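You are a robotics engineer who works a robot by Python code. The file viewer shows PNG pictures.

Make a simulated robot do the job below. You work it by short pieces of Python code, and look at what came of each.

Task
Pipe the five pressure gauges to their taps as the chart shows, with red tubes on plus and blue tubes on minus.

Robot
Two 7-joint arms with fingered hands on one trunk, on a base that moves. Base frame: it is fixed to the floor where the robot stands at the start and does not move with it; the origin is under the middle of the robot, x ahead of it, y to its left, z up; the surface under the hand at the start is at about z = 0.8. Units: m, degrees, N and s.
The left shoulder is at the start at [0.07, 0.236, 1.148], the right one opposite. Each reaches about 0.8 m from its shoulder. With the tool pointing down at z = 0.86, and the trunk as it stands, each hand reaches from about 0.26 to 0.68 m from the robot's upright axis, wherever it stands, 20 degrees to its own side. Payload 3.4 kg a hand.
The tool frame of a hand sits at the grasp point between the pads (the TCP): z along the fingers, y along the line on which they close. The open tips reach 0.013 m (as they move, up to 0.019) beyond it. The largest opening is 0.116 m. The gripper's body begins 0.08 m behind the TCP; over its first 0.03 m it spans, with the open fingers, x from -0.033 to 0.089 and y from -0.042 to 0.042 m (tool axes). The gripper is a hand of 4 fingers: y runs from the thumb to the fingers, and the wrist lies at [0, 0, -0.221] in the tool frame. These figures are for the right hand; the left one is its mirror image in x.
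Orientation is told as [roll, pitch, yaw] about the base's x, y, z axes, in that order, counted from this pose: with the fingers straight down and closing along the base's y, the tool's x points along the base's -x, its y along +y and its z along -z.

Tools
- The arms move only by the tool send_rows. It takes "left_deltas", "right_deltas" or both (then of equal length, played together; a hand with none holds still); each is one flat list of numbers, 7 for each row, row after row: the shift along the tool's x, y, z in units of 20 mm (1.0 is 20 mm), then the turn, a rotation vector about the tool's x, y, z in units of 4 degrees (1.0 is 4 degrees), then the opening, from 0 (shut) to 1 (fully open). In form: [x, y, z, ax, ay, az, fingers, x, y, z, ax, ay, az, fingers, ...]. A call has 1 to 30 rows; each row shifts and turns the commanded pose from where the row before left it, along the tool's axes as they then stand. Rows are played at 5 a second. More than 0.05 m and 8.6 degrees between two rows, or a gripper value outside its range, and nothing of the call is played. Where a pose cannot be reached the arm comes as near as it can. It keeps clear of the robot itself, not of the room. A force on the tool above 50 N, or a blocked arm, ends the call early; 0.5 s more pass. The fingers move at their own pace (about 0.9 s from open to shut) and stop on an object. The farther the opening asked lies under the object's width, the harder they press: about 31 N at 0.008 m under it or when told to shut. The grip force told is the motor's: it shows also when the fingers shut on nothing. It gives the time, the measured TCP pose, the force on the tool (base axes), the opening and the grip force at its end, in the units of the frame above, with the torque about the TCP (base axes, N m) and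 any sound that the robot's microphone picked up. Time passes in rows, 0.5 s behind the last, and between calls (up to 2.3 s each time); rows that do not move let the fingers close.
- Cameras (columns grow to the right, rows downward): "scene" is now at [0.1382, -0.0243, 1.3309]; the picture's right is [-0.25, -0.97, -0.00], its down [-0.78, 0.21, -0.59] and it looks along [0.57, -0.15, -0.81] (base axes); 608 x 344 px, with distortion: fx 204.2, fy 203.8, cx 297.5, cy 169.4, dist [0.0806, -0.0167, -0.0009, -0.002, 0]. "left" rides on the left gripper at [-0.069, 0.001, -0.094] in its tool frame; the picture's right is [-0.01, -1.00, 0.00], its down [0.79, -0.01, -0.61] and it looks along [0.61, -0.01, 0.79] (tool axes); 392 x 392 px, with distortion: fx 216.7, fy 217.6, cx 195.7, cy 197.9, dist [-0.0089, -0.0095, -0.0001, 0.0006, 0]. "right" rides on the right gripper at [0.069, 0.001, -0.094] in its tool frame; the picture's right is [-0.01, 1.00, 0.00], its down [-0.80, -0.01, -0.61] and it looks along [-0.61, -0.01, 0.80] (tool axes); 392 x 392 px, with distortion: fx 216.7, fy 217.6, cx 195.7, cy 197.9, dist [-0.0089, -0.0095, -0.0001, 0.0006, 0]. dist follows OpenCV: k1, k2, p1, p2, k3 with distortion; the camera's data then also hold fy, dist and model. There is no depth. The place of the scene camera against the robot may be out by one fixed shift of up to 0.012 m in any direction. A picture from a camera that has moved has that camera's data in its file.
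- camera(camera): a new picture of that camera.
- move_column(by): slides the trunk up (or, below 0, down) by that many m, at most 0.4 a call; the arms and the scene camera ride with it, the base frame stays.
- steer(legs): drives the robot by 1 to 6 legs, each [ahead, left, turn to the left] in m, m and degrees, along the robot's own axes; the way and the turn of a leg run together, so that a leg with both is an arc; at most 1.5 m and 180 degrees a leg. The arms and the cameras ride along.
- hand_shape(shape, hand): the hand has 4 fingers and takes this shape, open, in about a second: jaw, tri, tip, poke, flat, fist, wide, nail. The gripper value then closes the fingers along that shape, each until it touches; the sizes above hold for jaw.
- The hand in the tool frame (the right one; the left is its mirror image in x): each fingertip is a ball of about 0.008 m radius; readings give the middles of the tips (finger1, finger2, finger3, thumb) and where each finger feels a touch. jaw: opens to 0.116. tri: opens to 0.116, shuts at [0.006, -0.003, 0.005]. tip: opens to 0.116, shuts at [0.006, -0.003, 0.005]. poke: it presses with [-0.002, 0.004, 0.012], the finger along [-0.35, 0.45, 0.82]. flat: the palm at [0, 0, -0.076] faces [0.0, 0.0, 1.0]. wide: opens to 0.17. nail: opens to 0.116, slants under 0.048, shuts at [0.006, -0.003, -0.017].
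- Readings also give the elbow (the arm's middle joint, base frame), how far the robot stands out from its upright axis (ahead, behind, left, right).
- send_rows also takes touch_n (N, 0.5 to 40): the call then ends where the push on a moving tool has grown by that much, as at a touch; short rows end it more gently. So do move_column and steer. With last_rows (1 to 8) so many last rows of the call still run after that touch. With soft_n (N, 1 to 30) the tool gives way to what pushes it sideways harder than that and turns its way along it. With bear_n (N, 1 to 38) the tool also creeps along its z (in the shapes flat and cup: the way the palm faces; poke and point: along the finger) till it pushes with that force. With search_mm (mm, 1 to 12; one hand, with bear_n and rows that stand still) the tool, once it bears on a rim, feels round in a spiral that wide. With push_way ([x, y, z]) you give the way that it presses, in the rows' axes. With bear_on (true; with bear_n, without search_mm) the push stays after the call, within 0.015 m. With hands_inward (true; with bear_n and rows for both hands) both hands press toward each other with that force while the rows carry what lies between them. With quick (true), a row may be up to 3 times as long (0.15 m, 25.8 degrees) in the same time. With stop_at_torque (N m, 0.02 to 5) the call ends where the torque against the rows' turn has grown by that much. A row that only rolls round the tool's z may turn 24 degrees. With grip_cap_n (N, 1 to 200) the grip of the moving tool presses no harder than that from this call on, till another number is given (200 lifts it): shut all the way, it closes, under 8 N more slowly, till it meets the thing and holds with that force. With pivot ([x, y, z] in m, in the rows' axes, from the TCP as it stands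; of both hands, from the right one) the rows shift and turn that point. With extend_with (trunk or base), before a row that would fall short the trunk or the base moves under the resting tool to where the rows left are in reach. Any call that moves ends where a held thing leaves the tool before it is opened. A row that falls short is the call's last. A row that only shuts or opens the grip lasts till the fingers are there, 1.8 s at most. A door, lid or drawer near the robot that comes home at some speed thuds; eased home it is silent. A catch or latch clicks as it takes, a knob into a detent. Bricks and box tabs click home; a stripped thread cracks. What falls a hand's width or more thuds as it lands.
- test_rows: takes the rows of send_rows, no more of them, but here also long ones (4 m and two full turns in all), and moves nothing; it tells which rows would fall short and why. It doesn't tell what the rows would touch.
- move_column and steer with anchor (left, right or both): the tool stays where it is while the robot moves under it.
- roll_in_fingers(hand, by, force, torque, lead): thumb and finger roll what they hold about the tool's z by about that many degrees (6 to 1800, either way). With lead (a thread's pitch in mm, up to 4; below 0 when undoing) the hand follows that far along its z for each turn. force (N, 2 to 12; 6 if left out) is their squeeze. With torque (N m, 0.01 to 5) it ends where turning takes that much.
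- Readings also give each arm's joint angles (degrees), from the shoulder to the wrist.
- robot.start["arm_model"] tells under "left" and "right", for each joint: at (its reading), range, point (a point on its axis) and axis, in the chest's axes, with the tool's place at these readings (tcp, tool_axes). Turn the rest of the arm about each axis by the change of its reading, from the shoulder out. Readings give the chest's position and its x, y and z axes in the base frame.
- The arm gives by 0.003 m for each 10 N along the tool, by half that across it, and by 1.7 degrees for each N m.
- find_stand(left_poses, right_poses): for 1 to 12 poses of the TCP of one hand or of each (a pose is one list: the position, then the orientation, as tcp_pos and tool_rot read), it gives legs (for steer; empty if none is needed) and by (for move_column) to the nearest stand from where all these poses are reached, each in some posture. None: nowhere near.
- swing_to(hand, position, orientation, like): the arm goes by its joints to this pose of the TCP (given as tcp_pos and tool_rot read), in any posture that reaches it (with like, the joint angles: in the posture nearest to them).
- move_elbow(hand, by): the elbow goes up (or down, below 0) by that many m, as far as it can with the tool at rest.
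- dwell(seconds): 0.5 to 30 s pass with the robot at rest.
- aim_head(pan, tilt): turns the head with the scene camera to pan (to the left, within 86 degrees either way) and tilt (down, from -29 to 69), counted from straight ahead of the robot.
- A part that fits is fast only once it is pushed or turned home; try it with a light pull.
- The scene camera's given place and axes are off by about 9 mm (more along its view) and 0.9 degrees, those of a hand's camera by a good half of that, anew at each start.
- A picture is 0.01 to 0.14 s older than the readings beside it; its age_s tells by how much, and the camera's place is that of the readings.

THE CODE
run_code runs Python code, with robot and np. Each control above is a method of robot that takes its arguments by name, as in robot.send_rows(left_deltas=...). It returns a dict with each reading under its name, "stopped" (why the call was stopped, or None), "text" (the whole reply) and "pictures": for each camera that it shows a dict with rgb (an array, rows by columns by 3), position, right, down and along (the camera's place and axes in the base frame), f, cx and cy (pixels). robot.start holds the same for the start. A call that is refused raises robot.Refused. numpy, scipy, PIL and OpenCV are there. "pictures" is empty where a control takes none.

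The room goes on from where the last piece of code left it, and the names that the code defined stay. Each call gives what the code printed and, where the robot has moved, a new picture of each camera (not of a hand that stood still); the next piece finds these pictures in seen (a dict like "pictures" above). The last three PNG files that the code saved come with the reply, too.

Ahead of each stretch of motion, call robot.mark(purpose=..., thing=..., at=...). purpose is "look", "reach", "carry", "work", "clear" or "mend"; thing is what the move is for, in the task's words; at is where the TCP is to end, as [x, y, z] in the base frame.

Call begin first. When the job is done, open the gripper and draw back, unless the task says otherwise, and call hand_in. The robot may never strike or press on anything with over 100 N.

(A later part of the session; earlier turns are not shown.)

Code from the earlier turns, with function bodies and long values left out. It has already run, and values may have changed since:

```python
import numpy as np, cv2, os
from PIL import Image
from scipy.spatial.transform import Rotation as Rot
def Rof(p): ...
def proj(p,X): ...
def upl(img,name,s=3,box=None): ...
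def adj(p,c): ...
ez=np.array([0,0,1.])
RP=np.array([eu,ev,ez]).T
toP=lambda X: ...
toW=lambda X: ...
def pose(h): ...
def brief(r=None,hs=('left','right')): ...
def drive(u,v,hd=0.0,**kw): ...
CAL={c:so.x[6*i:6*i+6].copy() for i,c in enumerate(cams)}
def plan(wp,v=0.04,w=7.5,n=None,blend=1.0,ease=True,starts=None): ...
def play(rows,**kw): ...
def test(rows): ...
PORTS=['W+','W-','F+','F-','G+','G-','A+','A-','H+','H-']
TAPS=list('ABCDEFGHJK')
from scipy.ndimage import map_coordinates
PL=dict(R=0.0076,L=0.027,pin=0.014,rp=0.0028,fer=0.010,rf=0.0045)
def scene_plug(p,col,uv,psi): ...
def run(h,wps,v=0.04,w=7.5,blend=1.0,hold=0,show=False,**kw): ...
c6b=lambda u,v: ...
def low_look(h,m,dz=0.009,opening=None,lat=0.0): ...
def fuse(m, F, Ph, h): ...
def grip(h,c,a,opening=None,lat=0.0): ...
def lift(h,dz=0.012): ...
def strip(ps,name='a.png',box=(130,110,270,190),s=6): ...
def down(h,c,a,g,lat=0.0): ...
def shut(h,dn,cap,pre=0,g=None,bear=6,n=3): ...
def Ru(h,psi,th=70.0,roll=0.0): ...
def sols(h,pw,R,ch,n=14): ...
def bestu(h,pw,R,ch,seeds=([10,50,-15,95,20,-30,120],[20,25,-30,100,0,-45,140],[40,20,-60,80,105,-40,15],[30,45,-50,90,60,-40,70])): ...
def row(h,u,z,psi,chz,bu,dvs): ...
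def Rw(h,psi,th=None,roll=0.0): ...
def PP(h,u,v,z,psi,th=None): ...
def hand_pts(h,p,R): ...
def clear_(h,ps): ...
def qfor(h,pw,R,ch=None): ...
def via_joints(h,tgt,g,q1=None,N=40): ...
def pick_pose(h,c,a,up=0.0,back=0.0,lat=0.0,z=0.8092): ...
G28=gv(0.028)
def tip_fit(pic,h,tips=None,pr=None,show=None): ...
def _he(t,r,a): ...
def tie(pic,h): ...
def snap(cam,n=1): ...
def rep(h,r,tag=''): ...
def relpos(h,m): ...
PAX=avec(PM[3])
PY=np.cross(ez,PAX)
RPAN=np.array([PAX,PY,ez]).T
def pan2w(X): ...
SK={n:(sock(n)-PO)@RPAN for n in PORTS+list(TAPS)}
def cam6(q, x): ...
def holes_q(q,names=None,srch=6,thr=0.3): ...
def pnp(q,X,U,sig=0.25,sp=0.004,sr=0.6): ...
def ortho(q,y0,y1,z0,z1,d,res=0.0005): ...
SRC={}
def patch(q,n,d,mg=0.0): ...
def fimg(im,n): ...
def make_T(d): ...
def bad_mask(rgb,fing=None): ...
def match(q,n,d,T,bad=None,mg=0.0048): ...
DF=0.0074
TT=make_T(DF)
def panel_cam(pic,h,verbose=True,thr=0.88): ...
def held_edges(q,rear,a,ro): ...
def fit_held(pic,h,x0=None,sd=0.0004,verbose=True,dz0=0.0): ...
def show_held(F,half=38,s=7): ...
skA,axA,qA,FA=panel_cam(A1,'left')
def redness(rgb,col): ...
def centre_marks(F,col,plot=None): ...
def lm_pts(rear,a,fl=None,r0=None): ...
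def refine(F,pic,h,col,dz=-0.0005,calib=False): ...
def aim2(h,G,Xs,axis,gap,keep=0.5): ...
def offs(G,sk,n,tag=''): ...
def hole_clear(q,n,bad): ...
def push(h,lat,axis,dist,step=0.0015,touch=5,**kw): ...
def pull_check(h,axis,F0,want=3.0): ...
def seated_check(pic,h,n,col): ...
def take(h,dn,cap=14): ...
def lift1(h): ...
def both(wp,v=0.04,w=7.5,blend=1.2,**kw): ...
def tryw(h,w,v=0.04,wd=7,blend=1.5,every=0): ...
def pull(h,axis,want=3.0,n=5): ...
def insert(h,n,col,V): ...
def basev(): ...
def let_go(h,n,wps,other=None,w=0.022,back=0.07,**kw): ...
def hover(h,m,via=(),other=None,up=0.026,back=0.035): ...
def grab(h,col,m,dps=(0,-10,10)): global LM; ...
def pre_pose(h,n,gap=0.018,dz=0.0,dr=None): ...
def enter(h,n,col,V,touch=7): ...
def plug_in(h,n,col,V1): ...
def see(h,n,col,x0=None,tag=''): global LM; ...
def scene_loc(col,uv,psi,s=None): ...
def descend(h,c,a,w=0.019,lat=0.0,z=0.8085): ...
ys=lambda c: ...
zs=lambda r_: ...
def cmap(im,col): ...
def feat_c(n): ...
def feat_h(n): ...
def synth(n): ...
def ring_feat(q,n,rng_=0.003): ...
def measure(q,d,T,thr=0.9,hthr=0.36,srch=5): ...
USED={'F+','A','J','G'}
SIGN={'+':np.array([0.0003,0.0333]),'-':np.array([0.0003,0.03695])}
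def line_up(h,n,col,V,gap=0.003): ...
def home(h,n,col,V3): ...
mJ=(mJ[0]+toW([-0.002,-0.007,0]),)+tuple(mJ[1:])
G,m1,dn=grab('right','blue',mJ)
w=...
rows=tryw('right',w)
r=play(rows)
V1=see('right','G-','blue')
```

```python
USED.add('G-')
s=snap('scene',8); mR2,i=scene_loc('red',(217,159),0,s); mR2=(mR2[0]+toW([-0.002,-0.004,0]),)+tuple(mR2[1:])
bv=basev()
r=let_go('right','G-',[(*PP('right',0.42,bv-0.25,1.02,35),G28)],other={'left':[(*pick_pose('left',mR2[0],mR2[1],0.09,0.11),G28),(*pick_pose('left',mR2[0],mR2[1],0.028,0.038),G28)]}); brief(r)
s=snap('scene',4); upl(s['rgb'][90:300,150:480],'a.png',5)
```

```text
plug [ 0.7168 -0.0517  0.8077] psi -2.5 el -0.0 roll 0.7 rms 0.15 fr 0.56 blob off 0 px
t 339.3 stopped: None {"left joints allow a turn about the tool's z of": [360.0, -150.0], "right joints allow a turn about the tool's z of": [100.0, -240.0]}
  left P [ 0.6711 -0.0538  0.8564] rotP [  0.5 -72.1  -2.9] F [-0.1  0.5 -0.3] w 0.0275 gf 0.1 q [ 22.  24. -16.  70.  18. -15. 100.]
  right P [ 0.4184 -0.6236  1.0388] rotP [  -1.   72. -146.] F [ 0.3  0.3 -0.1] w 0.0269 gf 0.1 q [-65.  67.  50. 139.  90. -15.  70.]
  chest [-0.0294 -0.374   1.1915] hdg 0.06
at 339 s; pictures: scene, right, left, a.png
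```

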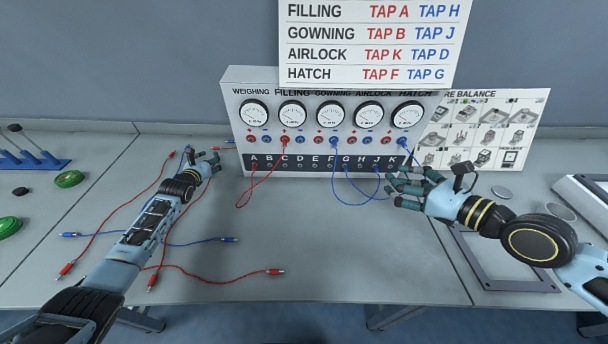

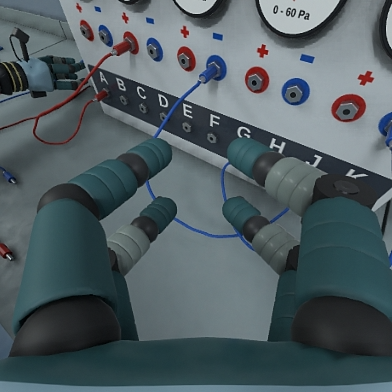

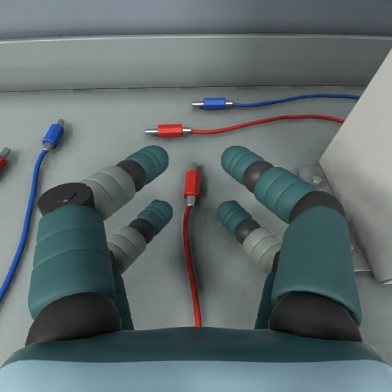

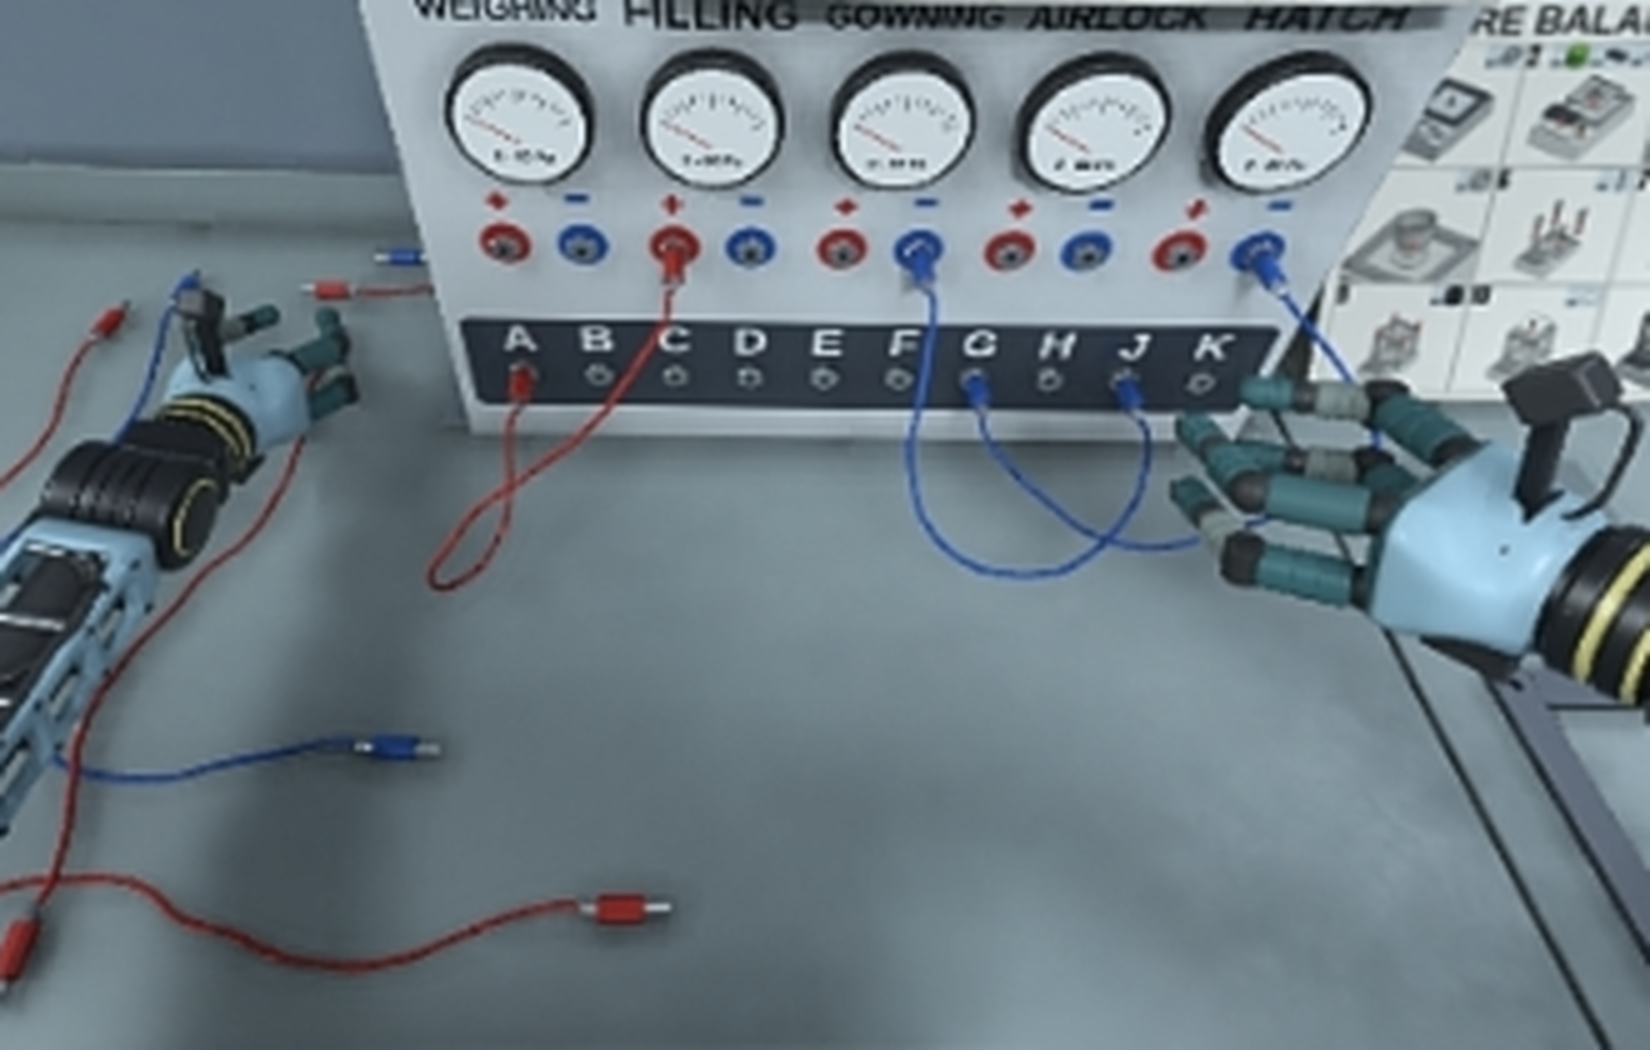

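```python
robot.mark(purpose='reach',thing='red tube, far plug',at=[float(x) for x in pick_pose('left',mR2[0],mR2[1])[0]])
G,m1,dn=grab('left','red',mR2)
for bu,bv,hd in((-0.05,-0.76,0),(-0.03,-0.70,0),(-0.03,-0.66,-15),(-0.02,-0.62,-25),(-0.03,-0.70,-15)):
    ch=(toW([bu,bv,1.19]),Rot.from_euler('z',hd,degrees=True).as_matrix()@RP)
    print(bu,bv,hd,[(lambda b:None if b is None else (round(b[0]),b[1].round(0).tolist()))(bestu('left',toW(x[:3]),Ru('left',x[3],72),ch)) for x in((0.607,-0.73,0.876,0),(0.40,-0.86,0.90,-55))])
```

```text
plug [ 0.7149 -0.0531  0.8077] psi -6.1 el -0.0 roll -8.3 rms 0.15 fr 0.83 blob off 3 px
  down: pinch [ 0.7117 -0.0531  0.8072] F [ 0.7  0.6 -0.1] None None 5 rows
  plug [ 0.7166 -0.0547  0.8077] psi -9.2 el -0.1 roll 0.6 rms 0.26 fr 0.85 blob off 5 px
  pinch from rear: along 0.0075 lat 0.0007 up -0.0005  yaw off -3.2
  shut pinch [ 0.7106 -0.0546  0.8074] F [ 0.7 -0.9  5.4] gf 14.3 w 0.0022 tips [[-0.0188, 0.004, 0.0043], [0.0197, 0.0107, 0.0053], [0.0192, -0.0119, 0.0041], [-0.0186, -0.0064, 0.0028]] touch [None, [0.0186, 0.0063, 0.0058], [0.0203, -0.0083, 0.0078], None] None None
  lift pinch [ 0.7109 -0.0523  0.818 ] F [ 0.2  0.8 -0.5] gf 22.4 w 0.0026 tips [[-0.0188, 0.004, 0.0043], [0.0188, 0.0102, 0.0054], [0.0192, -0.0119, 0.0041], [-0.0186, -0.0064, 0.0028]] touch [None, [0.0193, 0.006, 0.0045], [0.0189, -0.0069, 0.0047], None] None None
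  held: dr 0.0077 lat -0.0006 dz -0.0000 yaw -1.2 el -0.4 roll -0.6 tipT [ 0.0094 -0.0012  0.0345] res [-0.1, -0.05, 0.33, -0.07, -0.23, 0.22, 0.27, -0.02]
  refined: dr 0.0070 el -0.6 tipT [ 0.0098 -0.0012  0.0354] res [ 0.    0.05 -0.02]
-0.05 -0.76 0 [(16, [21.0, -7.0, -31.0, 77.0, -45.0, -41.0, 143.0]), (25, [13.0, 19.0, -49.0, 112.0, 25.0, -33.0, 88.0])]
-0.03 -0.7 0 [(9, [24.0, -11.0, -39.0, 71.0, -51.0, -47.0, 152.0]), (25, [15.0, 11.0, -57.0, 107.0, 10.0, -34.0, 100.0])]
-0.03 -0.66 -15 [(18, [17.0, -5.0, -31.0, 83.0, -54.0, -54.0, 152.0]), (21, [5.0, 13.0, -46.0, 114.0, -3.0, -37.0, 107.0])]
-0.02 -0.62 -25 [(19, [12.0, -4.0, -25.0, 89.0, -58.0, -58.0, 153.0]), (19, [-0.0, 11.0, -42.0, 116.0, -14.0, -39.0, 112.0])]
-0.03 -0.7 -15 [(21, [12.0, -2.0, -26.0, 90.0, -51.0, -51.0, 147.0]), (23, [2.0, 20.0, -43.0, 120.0, 1.0, -36.0, 106.0])]
at 344 s; pictures: scene, left, a.png, b.png
```

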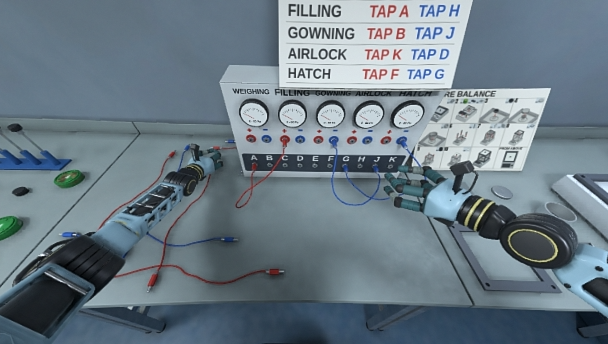

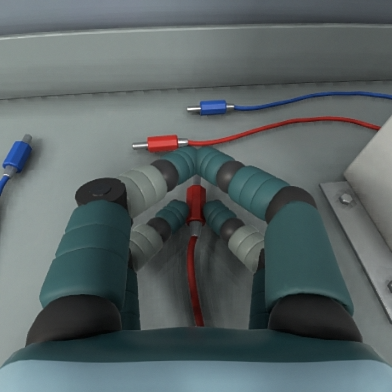

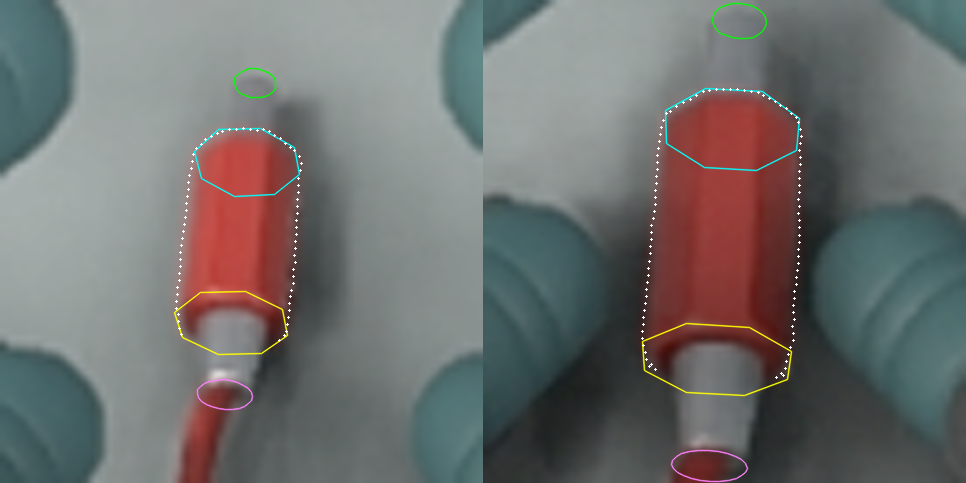

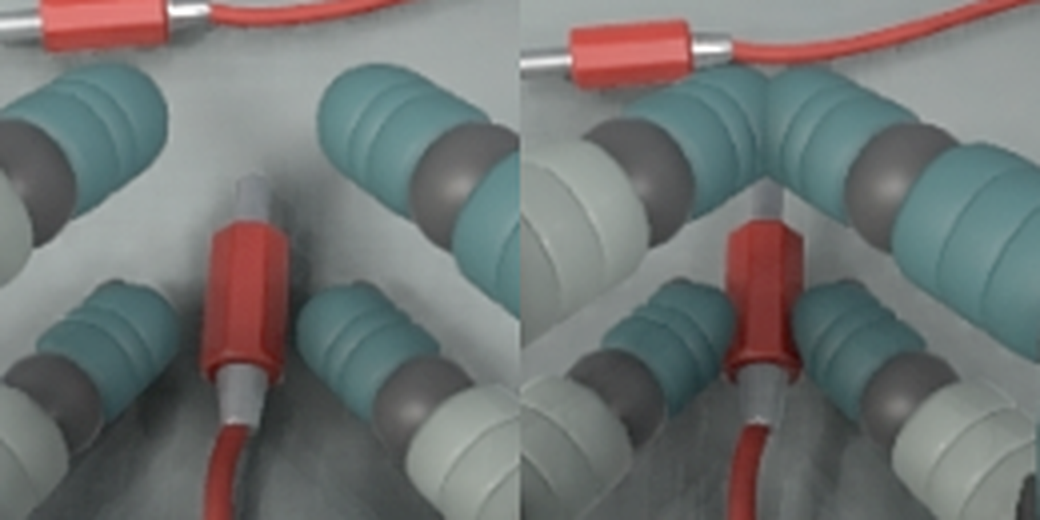

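```python
robot.mark(purpose='carry',thing='red tube to tap K',at=[float(x) for x in pre_pose('left','K',-0.014)[0]])
w=[(*PP('left',0.66,-0.05,0.93,-6),0),(*PP('left',0.52,-0.05,1.06,-25),0),(*PP('left',0.37,-0.08,1.11,-60),0)]
rows=tryw('left',w); assert 'every row' in test(rows)['text']
r=play(rows); rep('left',r)
r=drive(-0.05,-0.76); rep('left',r); brief(r)
s=snap('scene',3); upl(s['rgb'][60:344],'a.png',3)
```

```text
15 rows; end q [ -8.  43.  42. 123. 114. -84.  49.] max e 0.000 | every row is in reach
   pinch [ 0.3689 -0.08    1.1081] F [ 1.  -0.5  0.1] gf 21.6 w 0.0027 tips [[-0.0188, 0.004, 0.0043], [0.019, 0.0107, 0.0035], [0.0192, -0.0119, 0.0041], [-0.0186, -0.0064, 0.0028]] touch [None, [0.0189, 0.0063, 0.0043], [0.0193, -0.0064, 0.0043], None] None None
   pinch [ 0.3497 -0.4639  1.1098] F [ 0.1  0.2 -0.8] gf 21.6 w 0.0027 tips [[-0.0188, 0.004, 0.0043], [0.019, 0.0107, 0.0035], [0.0192, -0.0119, 0.0041], [-0.0186, -0.0064, 0.0028]] touch [None, [0.019, 0.0059, 0.005], [0.0197, -0.0071, 0.0052], None] None None
t 362.3 stopped: None {'left_touch': [None, [0.019, 0.0059, 0.005], [0.0197, -0.0071, 0.0052], None]}
  left P [ 0.3504 -0.4652  1.1293] rotP [  0.5 -72.1 -60.4] F [ 0.1  0.2 -0.8] w 0.0027 gf 21.6 q [-28.  56.  49. 123. 126. -70.  40.]
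  right P [ 0.4014 -1.0051  1.0397] rotP [  -0.9   71.8 -145.5] F [-0.6 -0.3  0.5] w 0.0269 gf 0.0 q [-65.  67.  49. 139.  89. -15.  71.]
  chest [-0.0487 -0.7585  1.1921] hdg 0.32
at 363 s; pictures: scene, right, left, a.png
```

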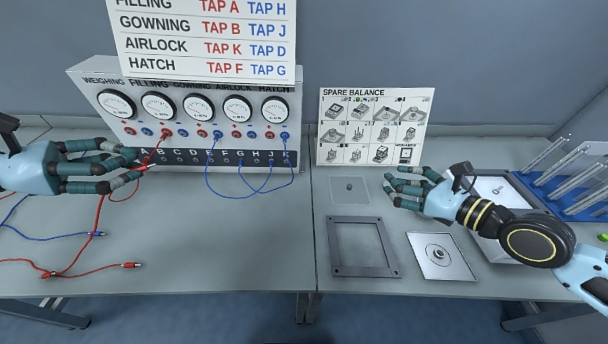

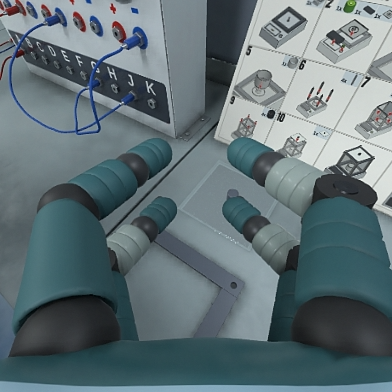

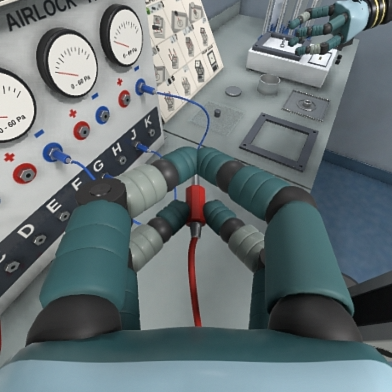

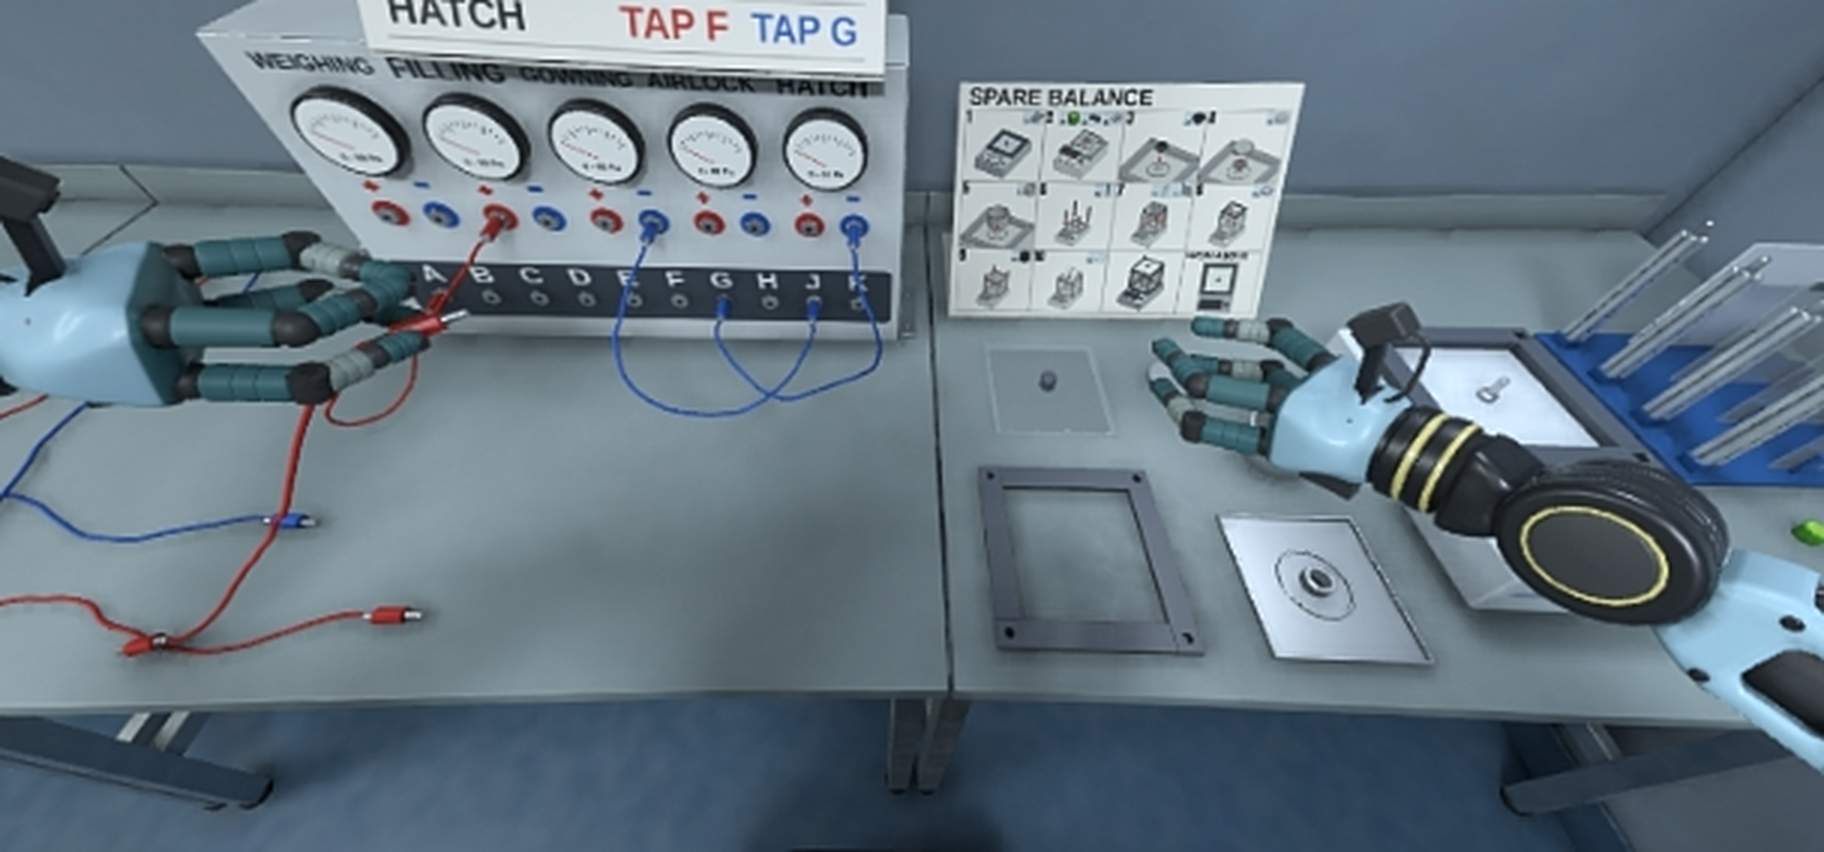

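```python
w=[(*PP('left',*x),0) for x in((0.43,-0.54,1.16,-50),(0.42,-0.70,1.05,-50),(0.40,-0.83,0.93,-50))]
rows=tryw('left',w); assert 'every row' in test(rows)['text']
r=play(rows); rep('left',r); brief(r,['left'])
s=snap('scene',3); upl(s['rgb'][60:344],'a.png',3)
```

```text
15 rows; end q [  5.  17. -41. 120.  21. -40.  87.] max e 0.000 | every row is in reach
   pinch [ 0.4005 -0.8309  0.9294] F [ 0.4 -0.1 -0.3] gf 21.7 w 0.0027 tips [[-0.0188, 0.004, 0.0043], [0.019, 0.0107, 0.0035], [0.0192, -0.0119, 0.0041], [-0.0186, -0.0064, 0.0028]] touch [None, [0.019, 0.006, 0.0047], [0.0187, -0.0076, 0.0051], None] None None
t 367.8 stopped: None {'left_touch': [None, [0.019, 0.006, 0.0047], [0.0187, -0.0076, 0.0051], None], "left joints allow a turn about the tool's z of": [360.0, -90.0]}
  left P [ 0.4015 -0.8321  0.9489] rotP [  0.1 -71.9 -50.2] F [ 0.4 -0.1 -0.3] w 0.0027 gf 21.7 q [ 11.  23. -47. 121.  17. -38.  99.]
  chest [-0.0489 -0.76    1.1917] hdg 0.32
at 368 s; pictures: scene, left, a.png
```

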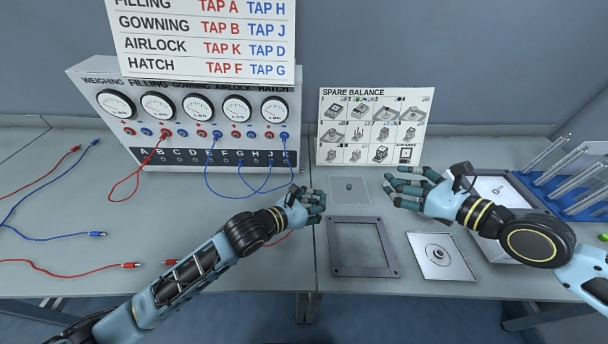

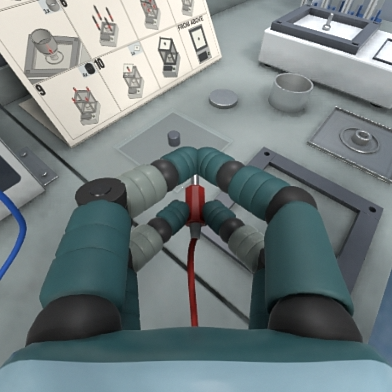

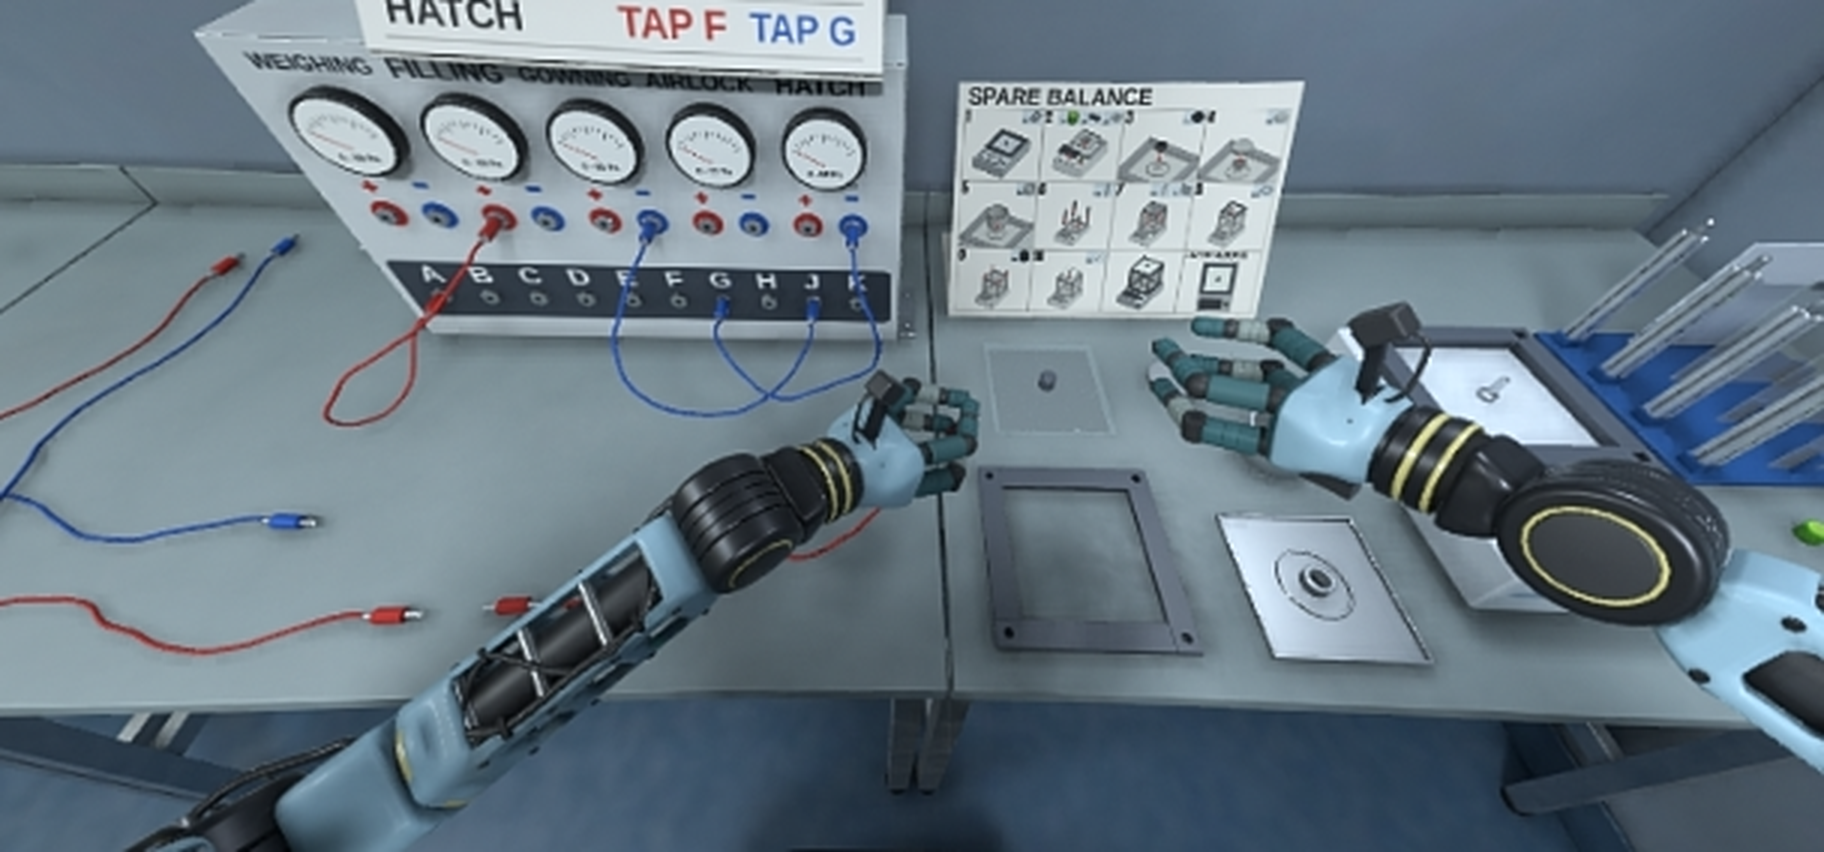

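```python
w=[(*PP('left',*x),0) for x in((0.49,-0.81,0.895,-15),(0.555,-0.775,0.88,-3))]+[(*pre_pose('left','K',0.018,-0.001,G['dr']),0)]
rows=tryw('left',w,v=0.03,blend=1.0); assert 'every row' in test(rows)['text']
r=play(rows); rep('left',r); brief(r,['left'])
V1=see('left','K','red'); upl(V1['A']['rgb'],'b.png',2)
```

```text
11 rows; end q [ 14.  -8. -31.  85. -47. -42. 140.] max e 0.000 | every row is in reach
   pinch [ 0.574  -0.7297  0.8753] F [ 0.8  0.1 -0.3] gf 22.1 w 0.0027 tips [[-0.0188, 0.004, 0.0043], [0.019, 0.0107, 0.0035], [0.0192, -0.0119, 0.0041], [-0.0186, -0.0064, 0.0028]] touch [None, [0.0185, 0.0059, 0.0039], [0.0188, -0.0076, 0.0042], None] None None
t 371.2 stopped: None {'left_touch': [None, [0.0185, 0.0059, 0.0039], [0.0188, -0.0076, 0.0042], None], "left joints allow a turn about the tool's z of": [360.0, 0.0]}
  left P [ 0.5756 -0.7297  0.8948] rotP [ -0.8 -71.9   0.3] F [ 0.8  0.1 -0.3] w 0.0027 gf 22.1 q [ 14.  -6. -32.  86. -46. -43. 141.]
  chest [-0.0485 -0.7604  1.1916] hdg 0.32
  refined: dr 0.0072 el 4.6 tipT [0.0071 0.0001 0.0342] res [-0.04  0.27 -0.06]
  panel fit [-0.003  -0.0004  0.0008 -0.0017 -0.0038 -0.0033] {'tH': [-0.1, -0.1], 'tJ': [-0.0, 0.1], 'hH': [0.1, 0.0]}
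   tip from mouth: depth -20.9 left -1.2 up 3.5 mm; yaw -0.6 el 4.6
at 371 s; pictures: scene, left, b.png
```

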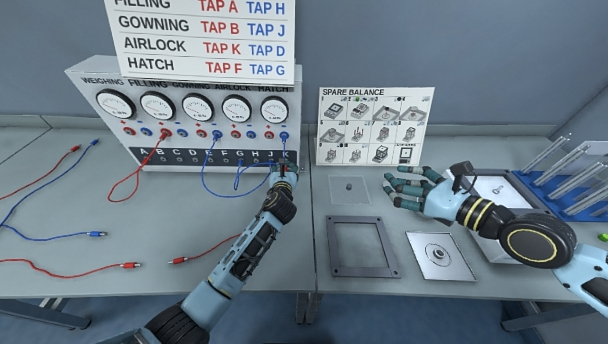

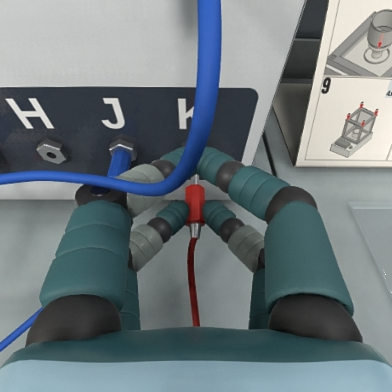

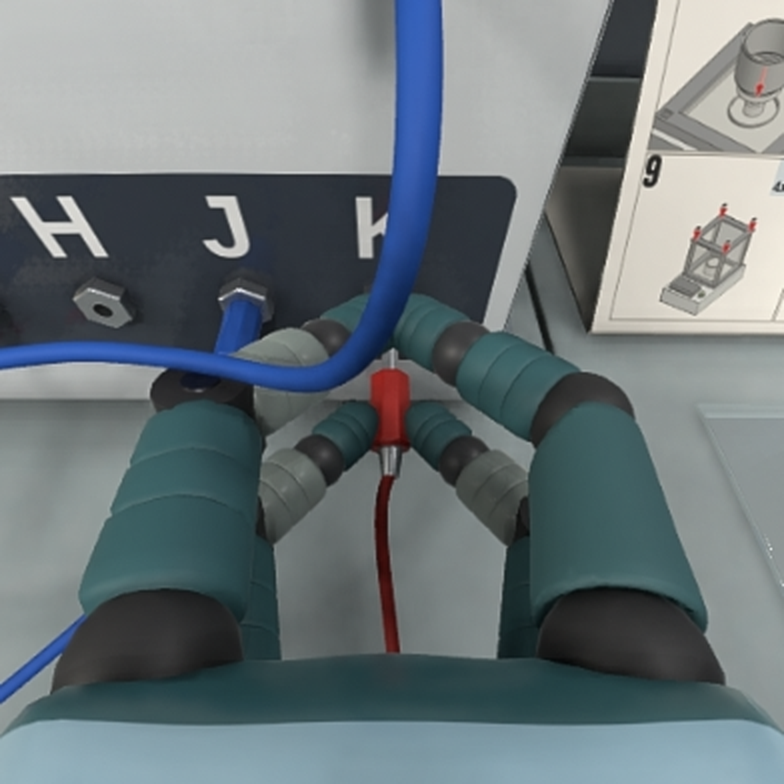

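```python
XF={'cR':(np.array([SK['K'][1]-0.0245,SK['K'][2]+0.0455]),(0.0112,0.0112)),'cL':(np.array([SK['A'][1]+0.0335,SK['A'][2]+0.0455]),(0.0112,0.0112))}
imR=ortho(SRC['r_'],SK['K'][1]-0.06,SK['K'][1]+0.03,0.85,0.945,DF,0.0002); 
def feat_c(n): return XF[n][0] if n in XF else SK[n][1:]+(SIGN[n[1]] if n in PORTS else [0,0.0325])
def feat_h(n): return XF[n][1] if n in XF else ((0.0104,0.0096) if n[1]=='+' else (0.0104,0.0064)) if n in PORTS else (0.0168,0.0196)
XF['cR']=(np.array([SK['K'][1]-0.0345,SK['K'][2]+0.0455]),(0.0104,0.0112))
tR=patch(SRC['r_'],'cR',DF)[0]; tL=patch(qA,'cL',DF)[0]
TT['cR']=fimg(tR,'cR'); TT['cL']=fimg(tL,'cL')
Image.fromarray(np.hstack([imR[:448],cv2.resize(tR.clip(0,255).astype(np.uint8),(416,448)),cv2.resize(tL.clip(0,255).astype(np.uint8),(448,448))])).save('a.png')
def measure(q,d,T,thr=0.9,hthr=0.36,srch=5):
    bad=bad_mask(q['rgb']); F={}
    for n in PORTS+list(TAPS)+list(XF):
        o=match(q,n,d,T,bad)
        if o is not None and o[1]>(0.97 if n in XF else thr): F['t'+n]=(np.r_[d,feat_c(n)],o[0],o[1])
        if n in PORTS:
            o=ring_feat(q,n)
            if o is not None: F['r'+n]=(o[0],o[1],1)
    for n,u in holes_q(q,srch=srch,thr=hthr).items():
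        if n not in USED and (n in PORTS or hole_clear(q,n,bad)): F['h'+n]=(SK[n],u,1)
    return F
V1=see('left','K','red')
```

```text
refined: dr 0.0072 el 4.5 tipT [0.0072 0.0001 0.0342] res [-0.04  0.26 -0.06]
  panel fit [-0.0016 -0.0013  0.0006  0.0001 -0.0013  0.0038] {'tH': [-0.1, -0.1], 'tJ': [0.1, 0.2], 'tcR': [-0.0, -0.0], 'hH': [0.1, 0.0]}
   tip from mouth: depth -19.8 left -0.9 up 3.0 mm; yaw -0.6 el 4.5
at 371 s; pictures: a.png
```

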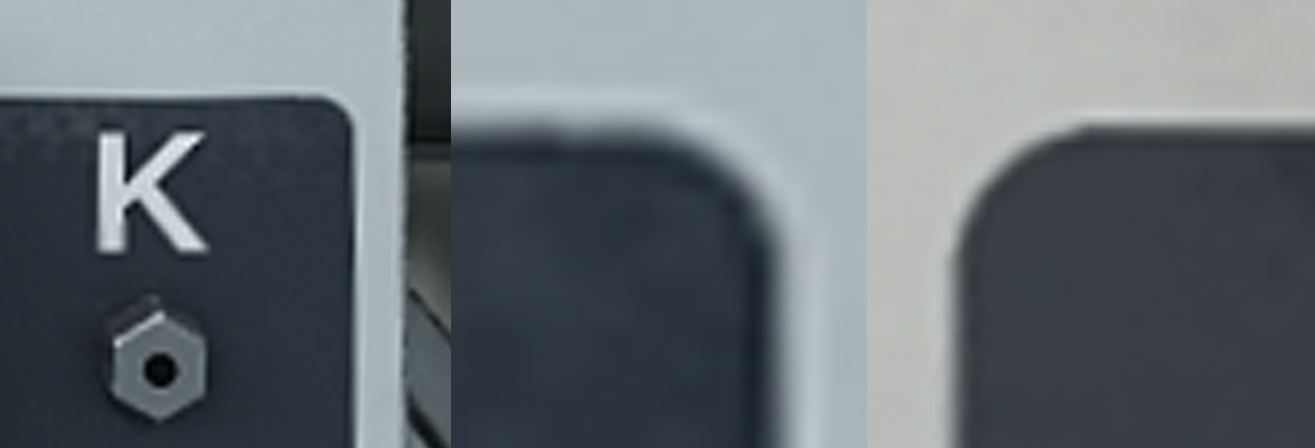

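```python
V2=line_up('left','K','red',V1); upl(V2['A']['rgb'],'b.png',2)
```

```text
code116:10: RuntimeWarning: invalid value encountered in scalar divide
  g=pr[20:]-pr[:-20]; sm=s[10:-10]; g=g*(np.abs(sm)<2.6); i=g.argmax(); w=np.clip(g-0.6*g[i],0,None); off=(w*sm).sum()/w.sum(); out.append((u+n*off,off,g[i],n))
Traceback (most recent call last):
  File "code160", line 2, in <module>
    V2=line_up('left','K','red',V1); upl(V2['A']['rgb'],'b.png',2)
  File "code151", line 6, in line_up
    return see(h,n,col,V['F']['x'],'lined')
  File "code145", line 5, in see
    LM=LMS[h]; A=snap(h,4); F=fit_held(A,h,x0,verbose=False); G=refine(F,A,h,col); b=RPAN@BIAS[h]; R=A['pose'][1]
                                                                ~~~~~~^^^^^^^^^^^
  File "code117", line 12, in refine
    s_=least_squares(lambda y:np.r_[((proj(q,lm_pts(*par(*y)))-U)*N).sum(1)/[0.15,0.3,0.2],y[1]/0.06],[x[0],0],x_scale=[0.001,0.02]); rear,a=par(*s_.x); tip=rear+a*(PL['L']+PL['pin'])
ValueError: Residuals are not finite in the initial point.
at 373 s; pictures: scene, left
```

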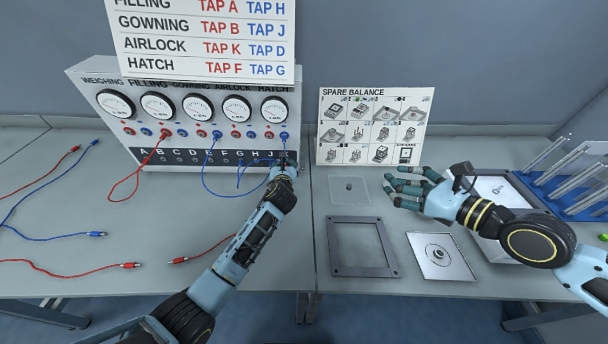

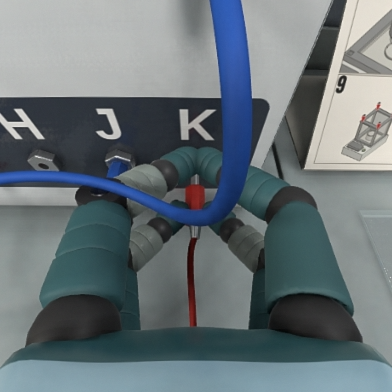

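```python
def see_keep(h,n,V,tag=''):
    A=snap(h,4); p,R=A['pose']; G0=V['G']; a=R@G0['aT']; tip=p+R@G0['tipT']; rear=tip-a*(PL['L']+PL['pin'])
    G=dict(G0,a=a,tip=tip,rear=rear,c=rear+a*PL['L']/2,el=np.degrees(np.arcsin(a[2])),q=adj(A,CAL[h]))
    sk_,ax_,q_,FF=panel_cam(A,h); d=offs(G,sk_,n,tag+' (kept)')
    return dict(A=A,F=V['F'],G=G,sk=sk_,ax=ax_,d=d,nf=len(FF),q=q_)
see_fit=see; LASTV={}
def covered(A,h,G0,col):
    # share of the plug's top that does not show its own colour
    p,R=A['pose']; a=R@G0['aT']; tip=p+R@G0['tipT']; q=adj(A,CAL[h]); b=np.cross(ez,a); d=np.cross(a,b)
    X=np.array([tip-a*(PL['pin']+t)+d*0.0065+b*y for t in np.linspace(0.003,0.022,9) for y in(-0.002,0,0.002)]); U=proj(q,X); C=redness(A['rgb'],col)
    return float(np.mean(map_coordinates(C,[U[:,1],U[:,0]],order=1)<20))
def see(h,n,col,x0=None,tag=''):
    V0=LASTV.get(h) if x0 is not None else None
    try:
        if V0 is not None and covered(snap(h,1),h,V0['G'],col)>0.1: raise ValueError
        V=see_fit(h,n,col,x0,tag)
    except ValueError:
        V=see_keep(h,n,V0,tag)
    LASTV[h]=V; return V
LASTV['left']=V1; V2=see('left','K','red',V1['F']['x'],'lined'); Image.fromarray(show_held(V2['G'])).save('a.png')
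```

```text
panel fit [-0.0007 -0.0017  0.0011  0.0013  0.0017  0.0027] {'tH': [-0.0, -0.1], 'tJ': [0.0, 0.2], 'tK': [0.0, 0.0], 'tcR': [-0.0, -0.1]}
  lined (kept) tip from mouth: depth -3.9 left 1.1 up -1.3 mm; yaw 0.0 el 1.0
at 373 s; pictures: a.png
```

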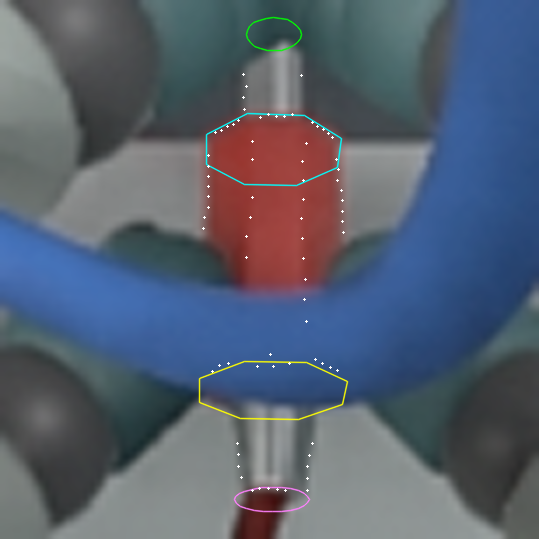

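```python
def finish_in(h,n,col,V2):
    Vs=[V2]; ok=False
    if np.abs(V2['d'][1:]).max()<0.0028 and V2['nf']>=2:
        V3=enter(h,n,col,V2); Vs.append(V3)
        if V3['d'][0]>0.003:
            V4=home(h,n,col,V3); Vs.append(V4)
            if V4['heard']:
                r=pull(h,V4['ax'],want=1.5); V5=see(h,n,col,V4['F']['x'],'pulled'); Vs.append(V5); ok=V5['d'][0]>0.0115 and toP(r[h+'_contact_force'])[0]>1.5
    strip([V['A'] for V in Vs],box=(145,130,255,260),s=4); print('  SEATED' if ok else '  NOT SEATED')
    if ok: USED.add(n)
    return ok,Vs
def plug_in(h,n,col,V1): return finish_in(h,n,col,line_up(h,n,col,V1))
def panel_cam(pic,h,verbose=True,thr=0.88):
    q0=adj(pic,CAL[h]); q=q0; x=np.zeros(6); r=np.zeros((0,2))
    for it in range(2):
        F=measure(q,DF,TT,thr=thr,srch=6 if it==0 else 2.5)
        if not F: break
        x,r=pnp(q0,pan2w([v[0] for v in F.values()]),np.array([v[1] for v in F.values()]),sig=0.15,sp=0.003,sr=0.4); q=cam6(q0,x)
    if verbose: print('  panel fit',(x[:3]*1000).round(1),np.degrees(x[3:]).round(2),' '.join(F),'| off:',{k:e.round(1).tolist() for k,e in zip(F,r) if np.abs(e).max()>0.35})
    M=Rof(q0)@Rof(q).T
    return (lambda n:q0['position']+M@(pan2w(SK[n])-q['position'])),M@PAX,q,F
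ok,Vs=finish_in('left','K','red',V2)
```

```text
push: moved [ 9.4 -1.3  0.4] F [-4.2  0.2 -1.4] gf 22.6 None None
  refined: dr 0.0072 el -1.3 tipT [0.0083 0.0003 0.0347] res [ 0.14 -3.53  1.27]
  panel fit [-2.  -1.2  1.7] [ 0.24 -0.02 -0.09] tH tJ | off: {}
  entered tip from mouth: depth 4.3 left 0.3 up -1.4 mm; yaw 0.9 el -1.3
  push: moved [10.3  0.2  1.6] F [-19.3   1.5  -1. ] gf 21.9 None snap
  refined: dr 0.0080 el 8.1 tipT [0.0037 0.0006 0.0316] res [-0.09 -0.56  0.37]
  panel fit [ 0.4 -0.8 -0. ] [-0.02 -0.01 -0.03] tJ | off: {}
  pushed tip from mouth: depth 15.8 left 0.9 up 3.6 mm; yaw 0.6 el 8.1
  pull: moved [-2.7  1.  -0.4] F [ 6.6 -0.7 -0.6] None None
  refined: dr 0.0065 el -0.2 tipT [0.0077 0.0003 0.0352] res [ 0.04 -0.99  0.36]
  panel fit [ 0.3 -1.2 -0.3] [-0.04 -0.   -0.04] tJ | off: {}
  pulled tip from mouth: depth 15.1 left 1.1 up -1.6 mm; yaw 0.6 el -0.2
  SEATED
at 379 s; pictures: scene, left, a.png
```

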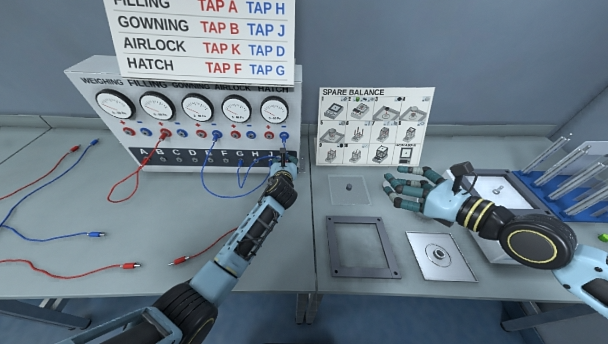

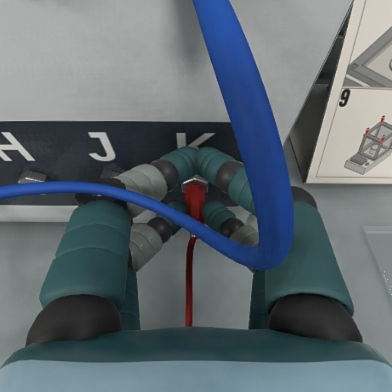

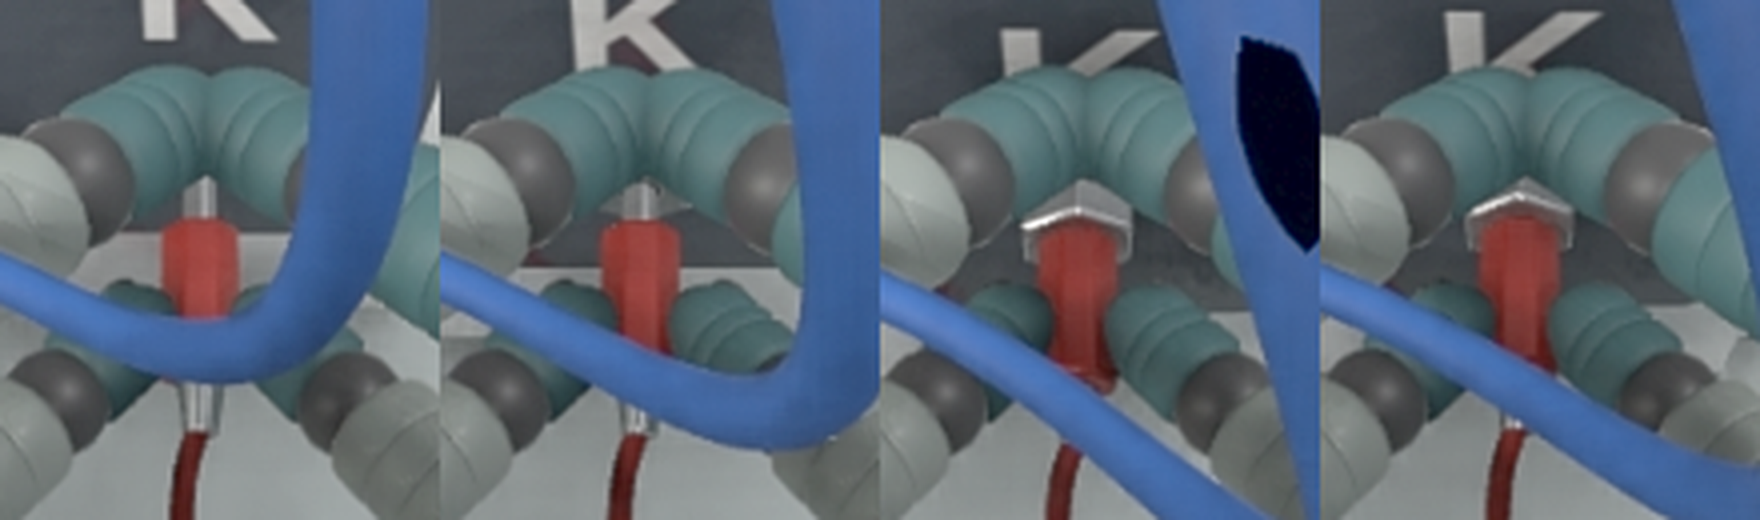

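```python
bv=basev()
r=let_go('left','K',[(*PP('left',0.42,bv+0.12,0.95,-25),G28),(*PP('left',0.42,bv+0.25,1.0,-45),G28)],other={'right':[(*PP('right',0.38,bv-0.14,0.97,85),G28)]},back=0.14); brief(r)
s=snap('scene',8); mK,i=scene_loc('red',(178,261),105,s); Image.fromarray(i).save('b.png')
robot.mark(purpose='reach',thing='second plug of the red tube in tap K',at=[float(x) for x in pick_pose('right',mK[0],mK[1])[0]])
r=drive(-0.03,-0.42); brief(r)
s=snap('scene',4); upl(s['rgb'][90:320,150:480],'a.png',5)
```

```text
t 385.9 stopped: None {"left joints allow a turn about the tool's z of": [220.0, -150.0], "right joints allow a turn about the tool's z of": [170.0, -200.0]}
  left P [ 0.4174 -0.5149  1.0203] rotP [ -0.6 -72.  -44.2] F [0.5 0.2 0.3] w 0.0269 gf 0.0 q [-23.  48.  21. 127.  97. -45.  47.]
  right P [ 0.3802 -0.8984  0.9892] rotP [ -0.3  71.7 -95.2] F [-0.8 -0.6  0.3] w 0.0269 gf 0.0 q [ 12.  60. -21. 109. 127. -61.  15.]
  chest [-0.0486 -0.7595  1.1922] hdg 0.32
  plug [ 0.2984 -0.4519  0.8077] psi 115.0 el -0.0 roll -0.1 rms 0.05 fr 0.76 blob off 0 px
t 388.6 stopped: None {}
  left P [ 0.4363 -0.1737  1.0193] rotP [ -0.7 -72.1 -44.1] F [ 0.7  0.2 -0.9] w 0.0269 gf 0.1 q [-23.  48.  21. 127.  97. -45.  47.]
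  right P [ 0.3985 -0.5599  0.99  ] rotP [ -0.2  71.7 -95.2] F [-0.4 -0.6  0.3] w 0.0269 gf 0.2 q [ 12.  60. -20. 110. 127. -61.  15.]
  chest [-0.029  -0.4197  1.1929] hdg 0.32
at 389 s; pictures: scene, right, left, b.png, a.png
```

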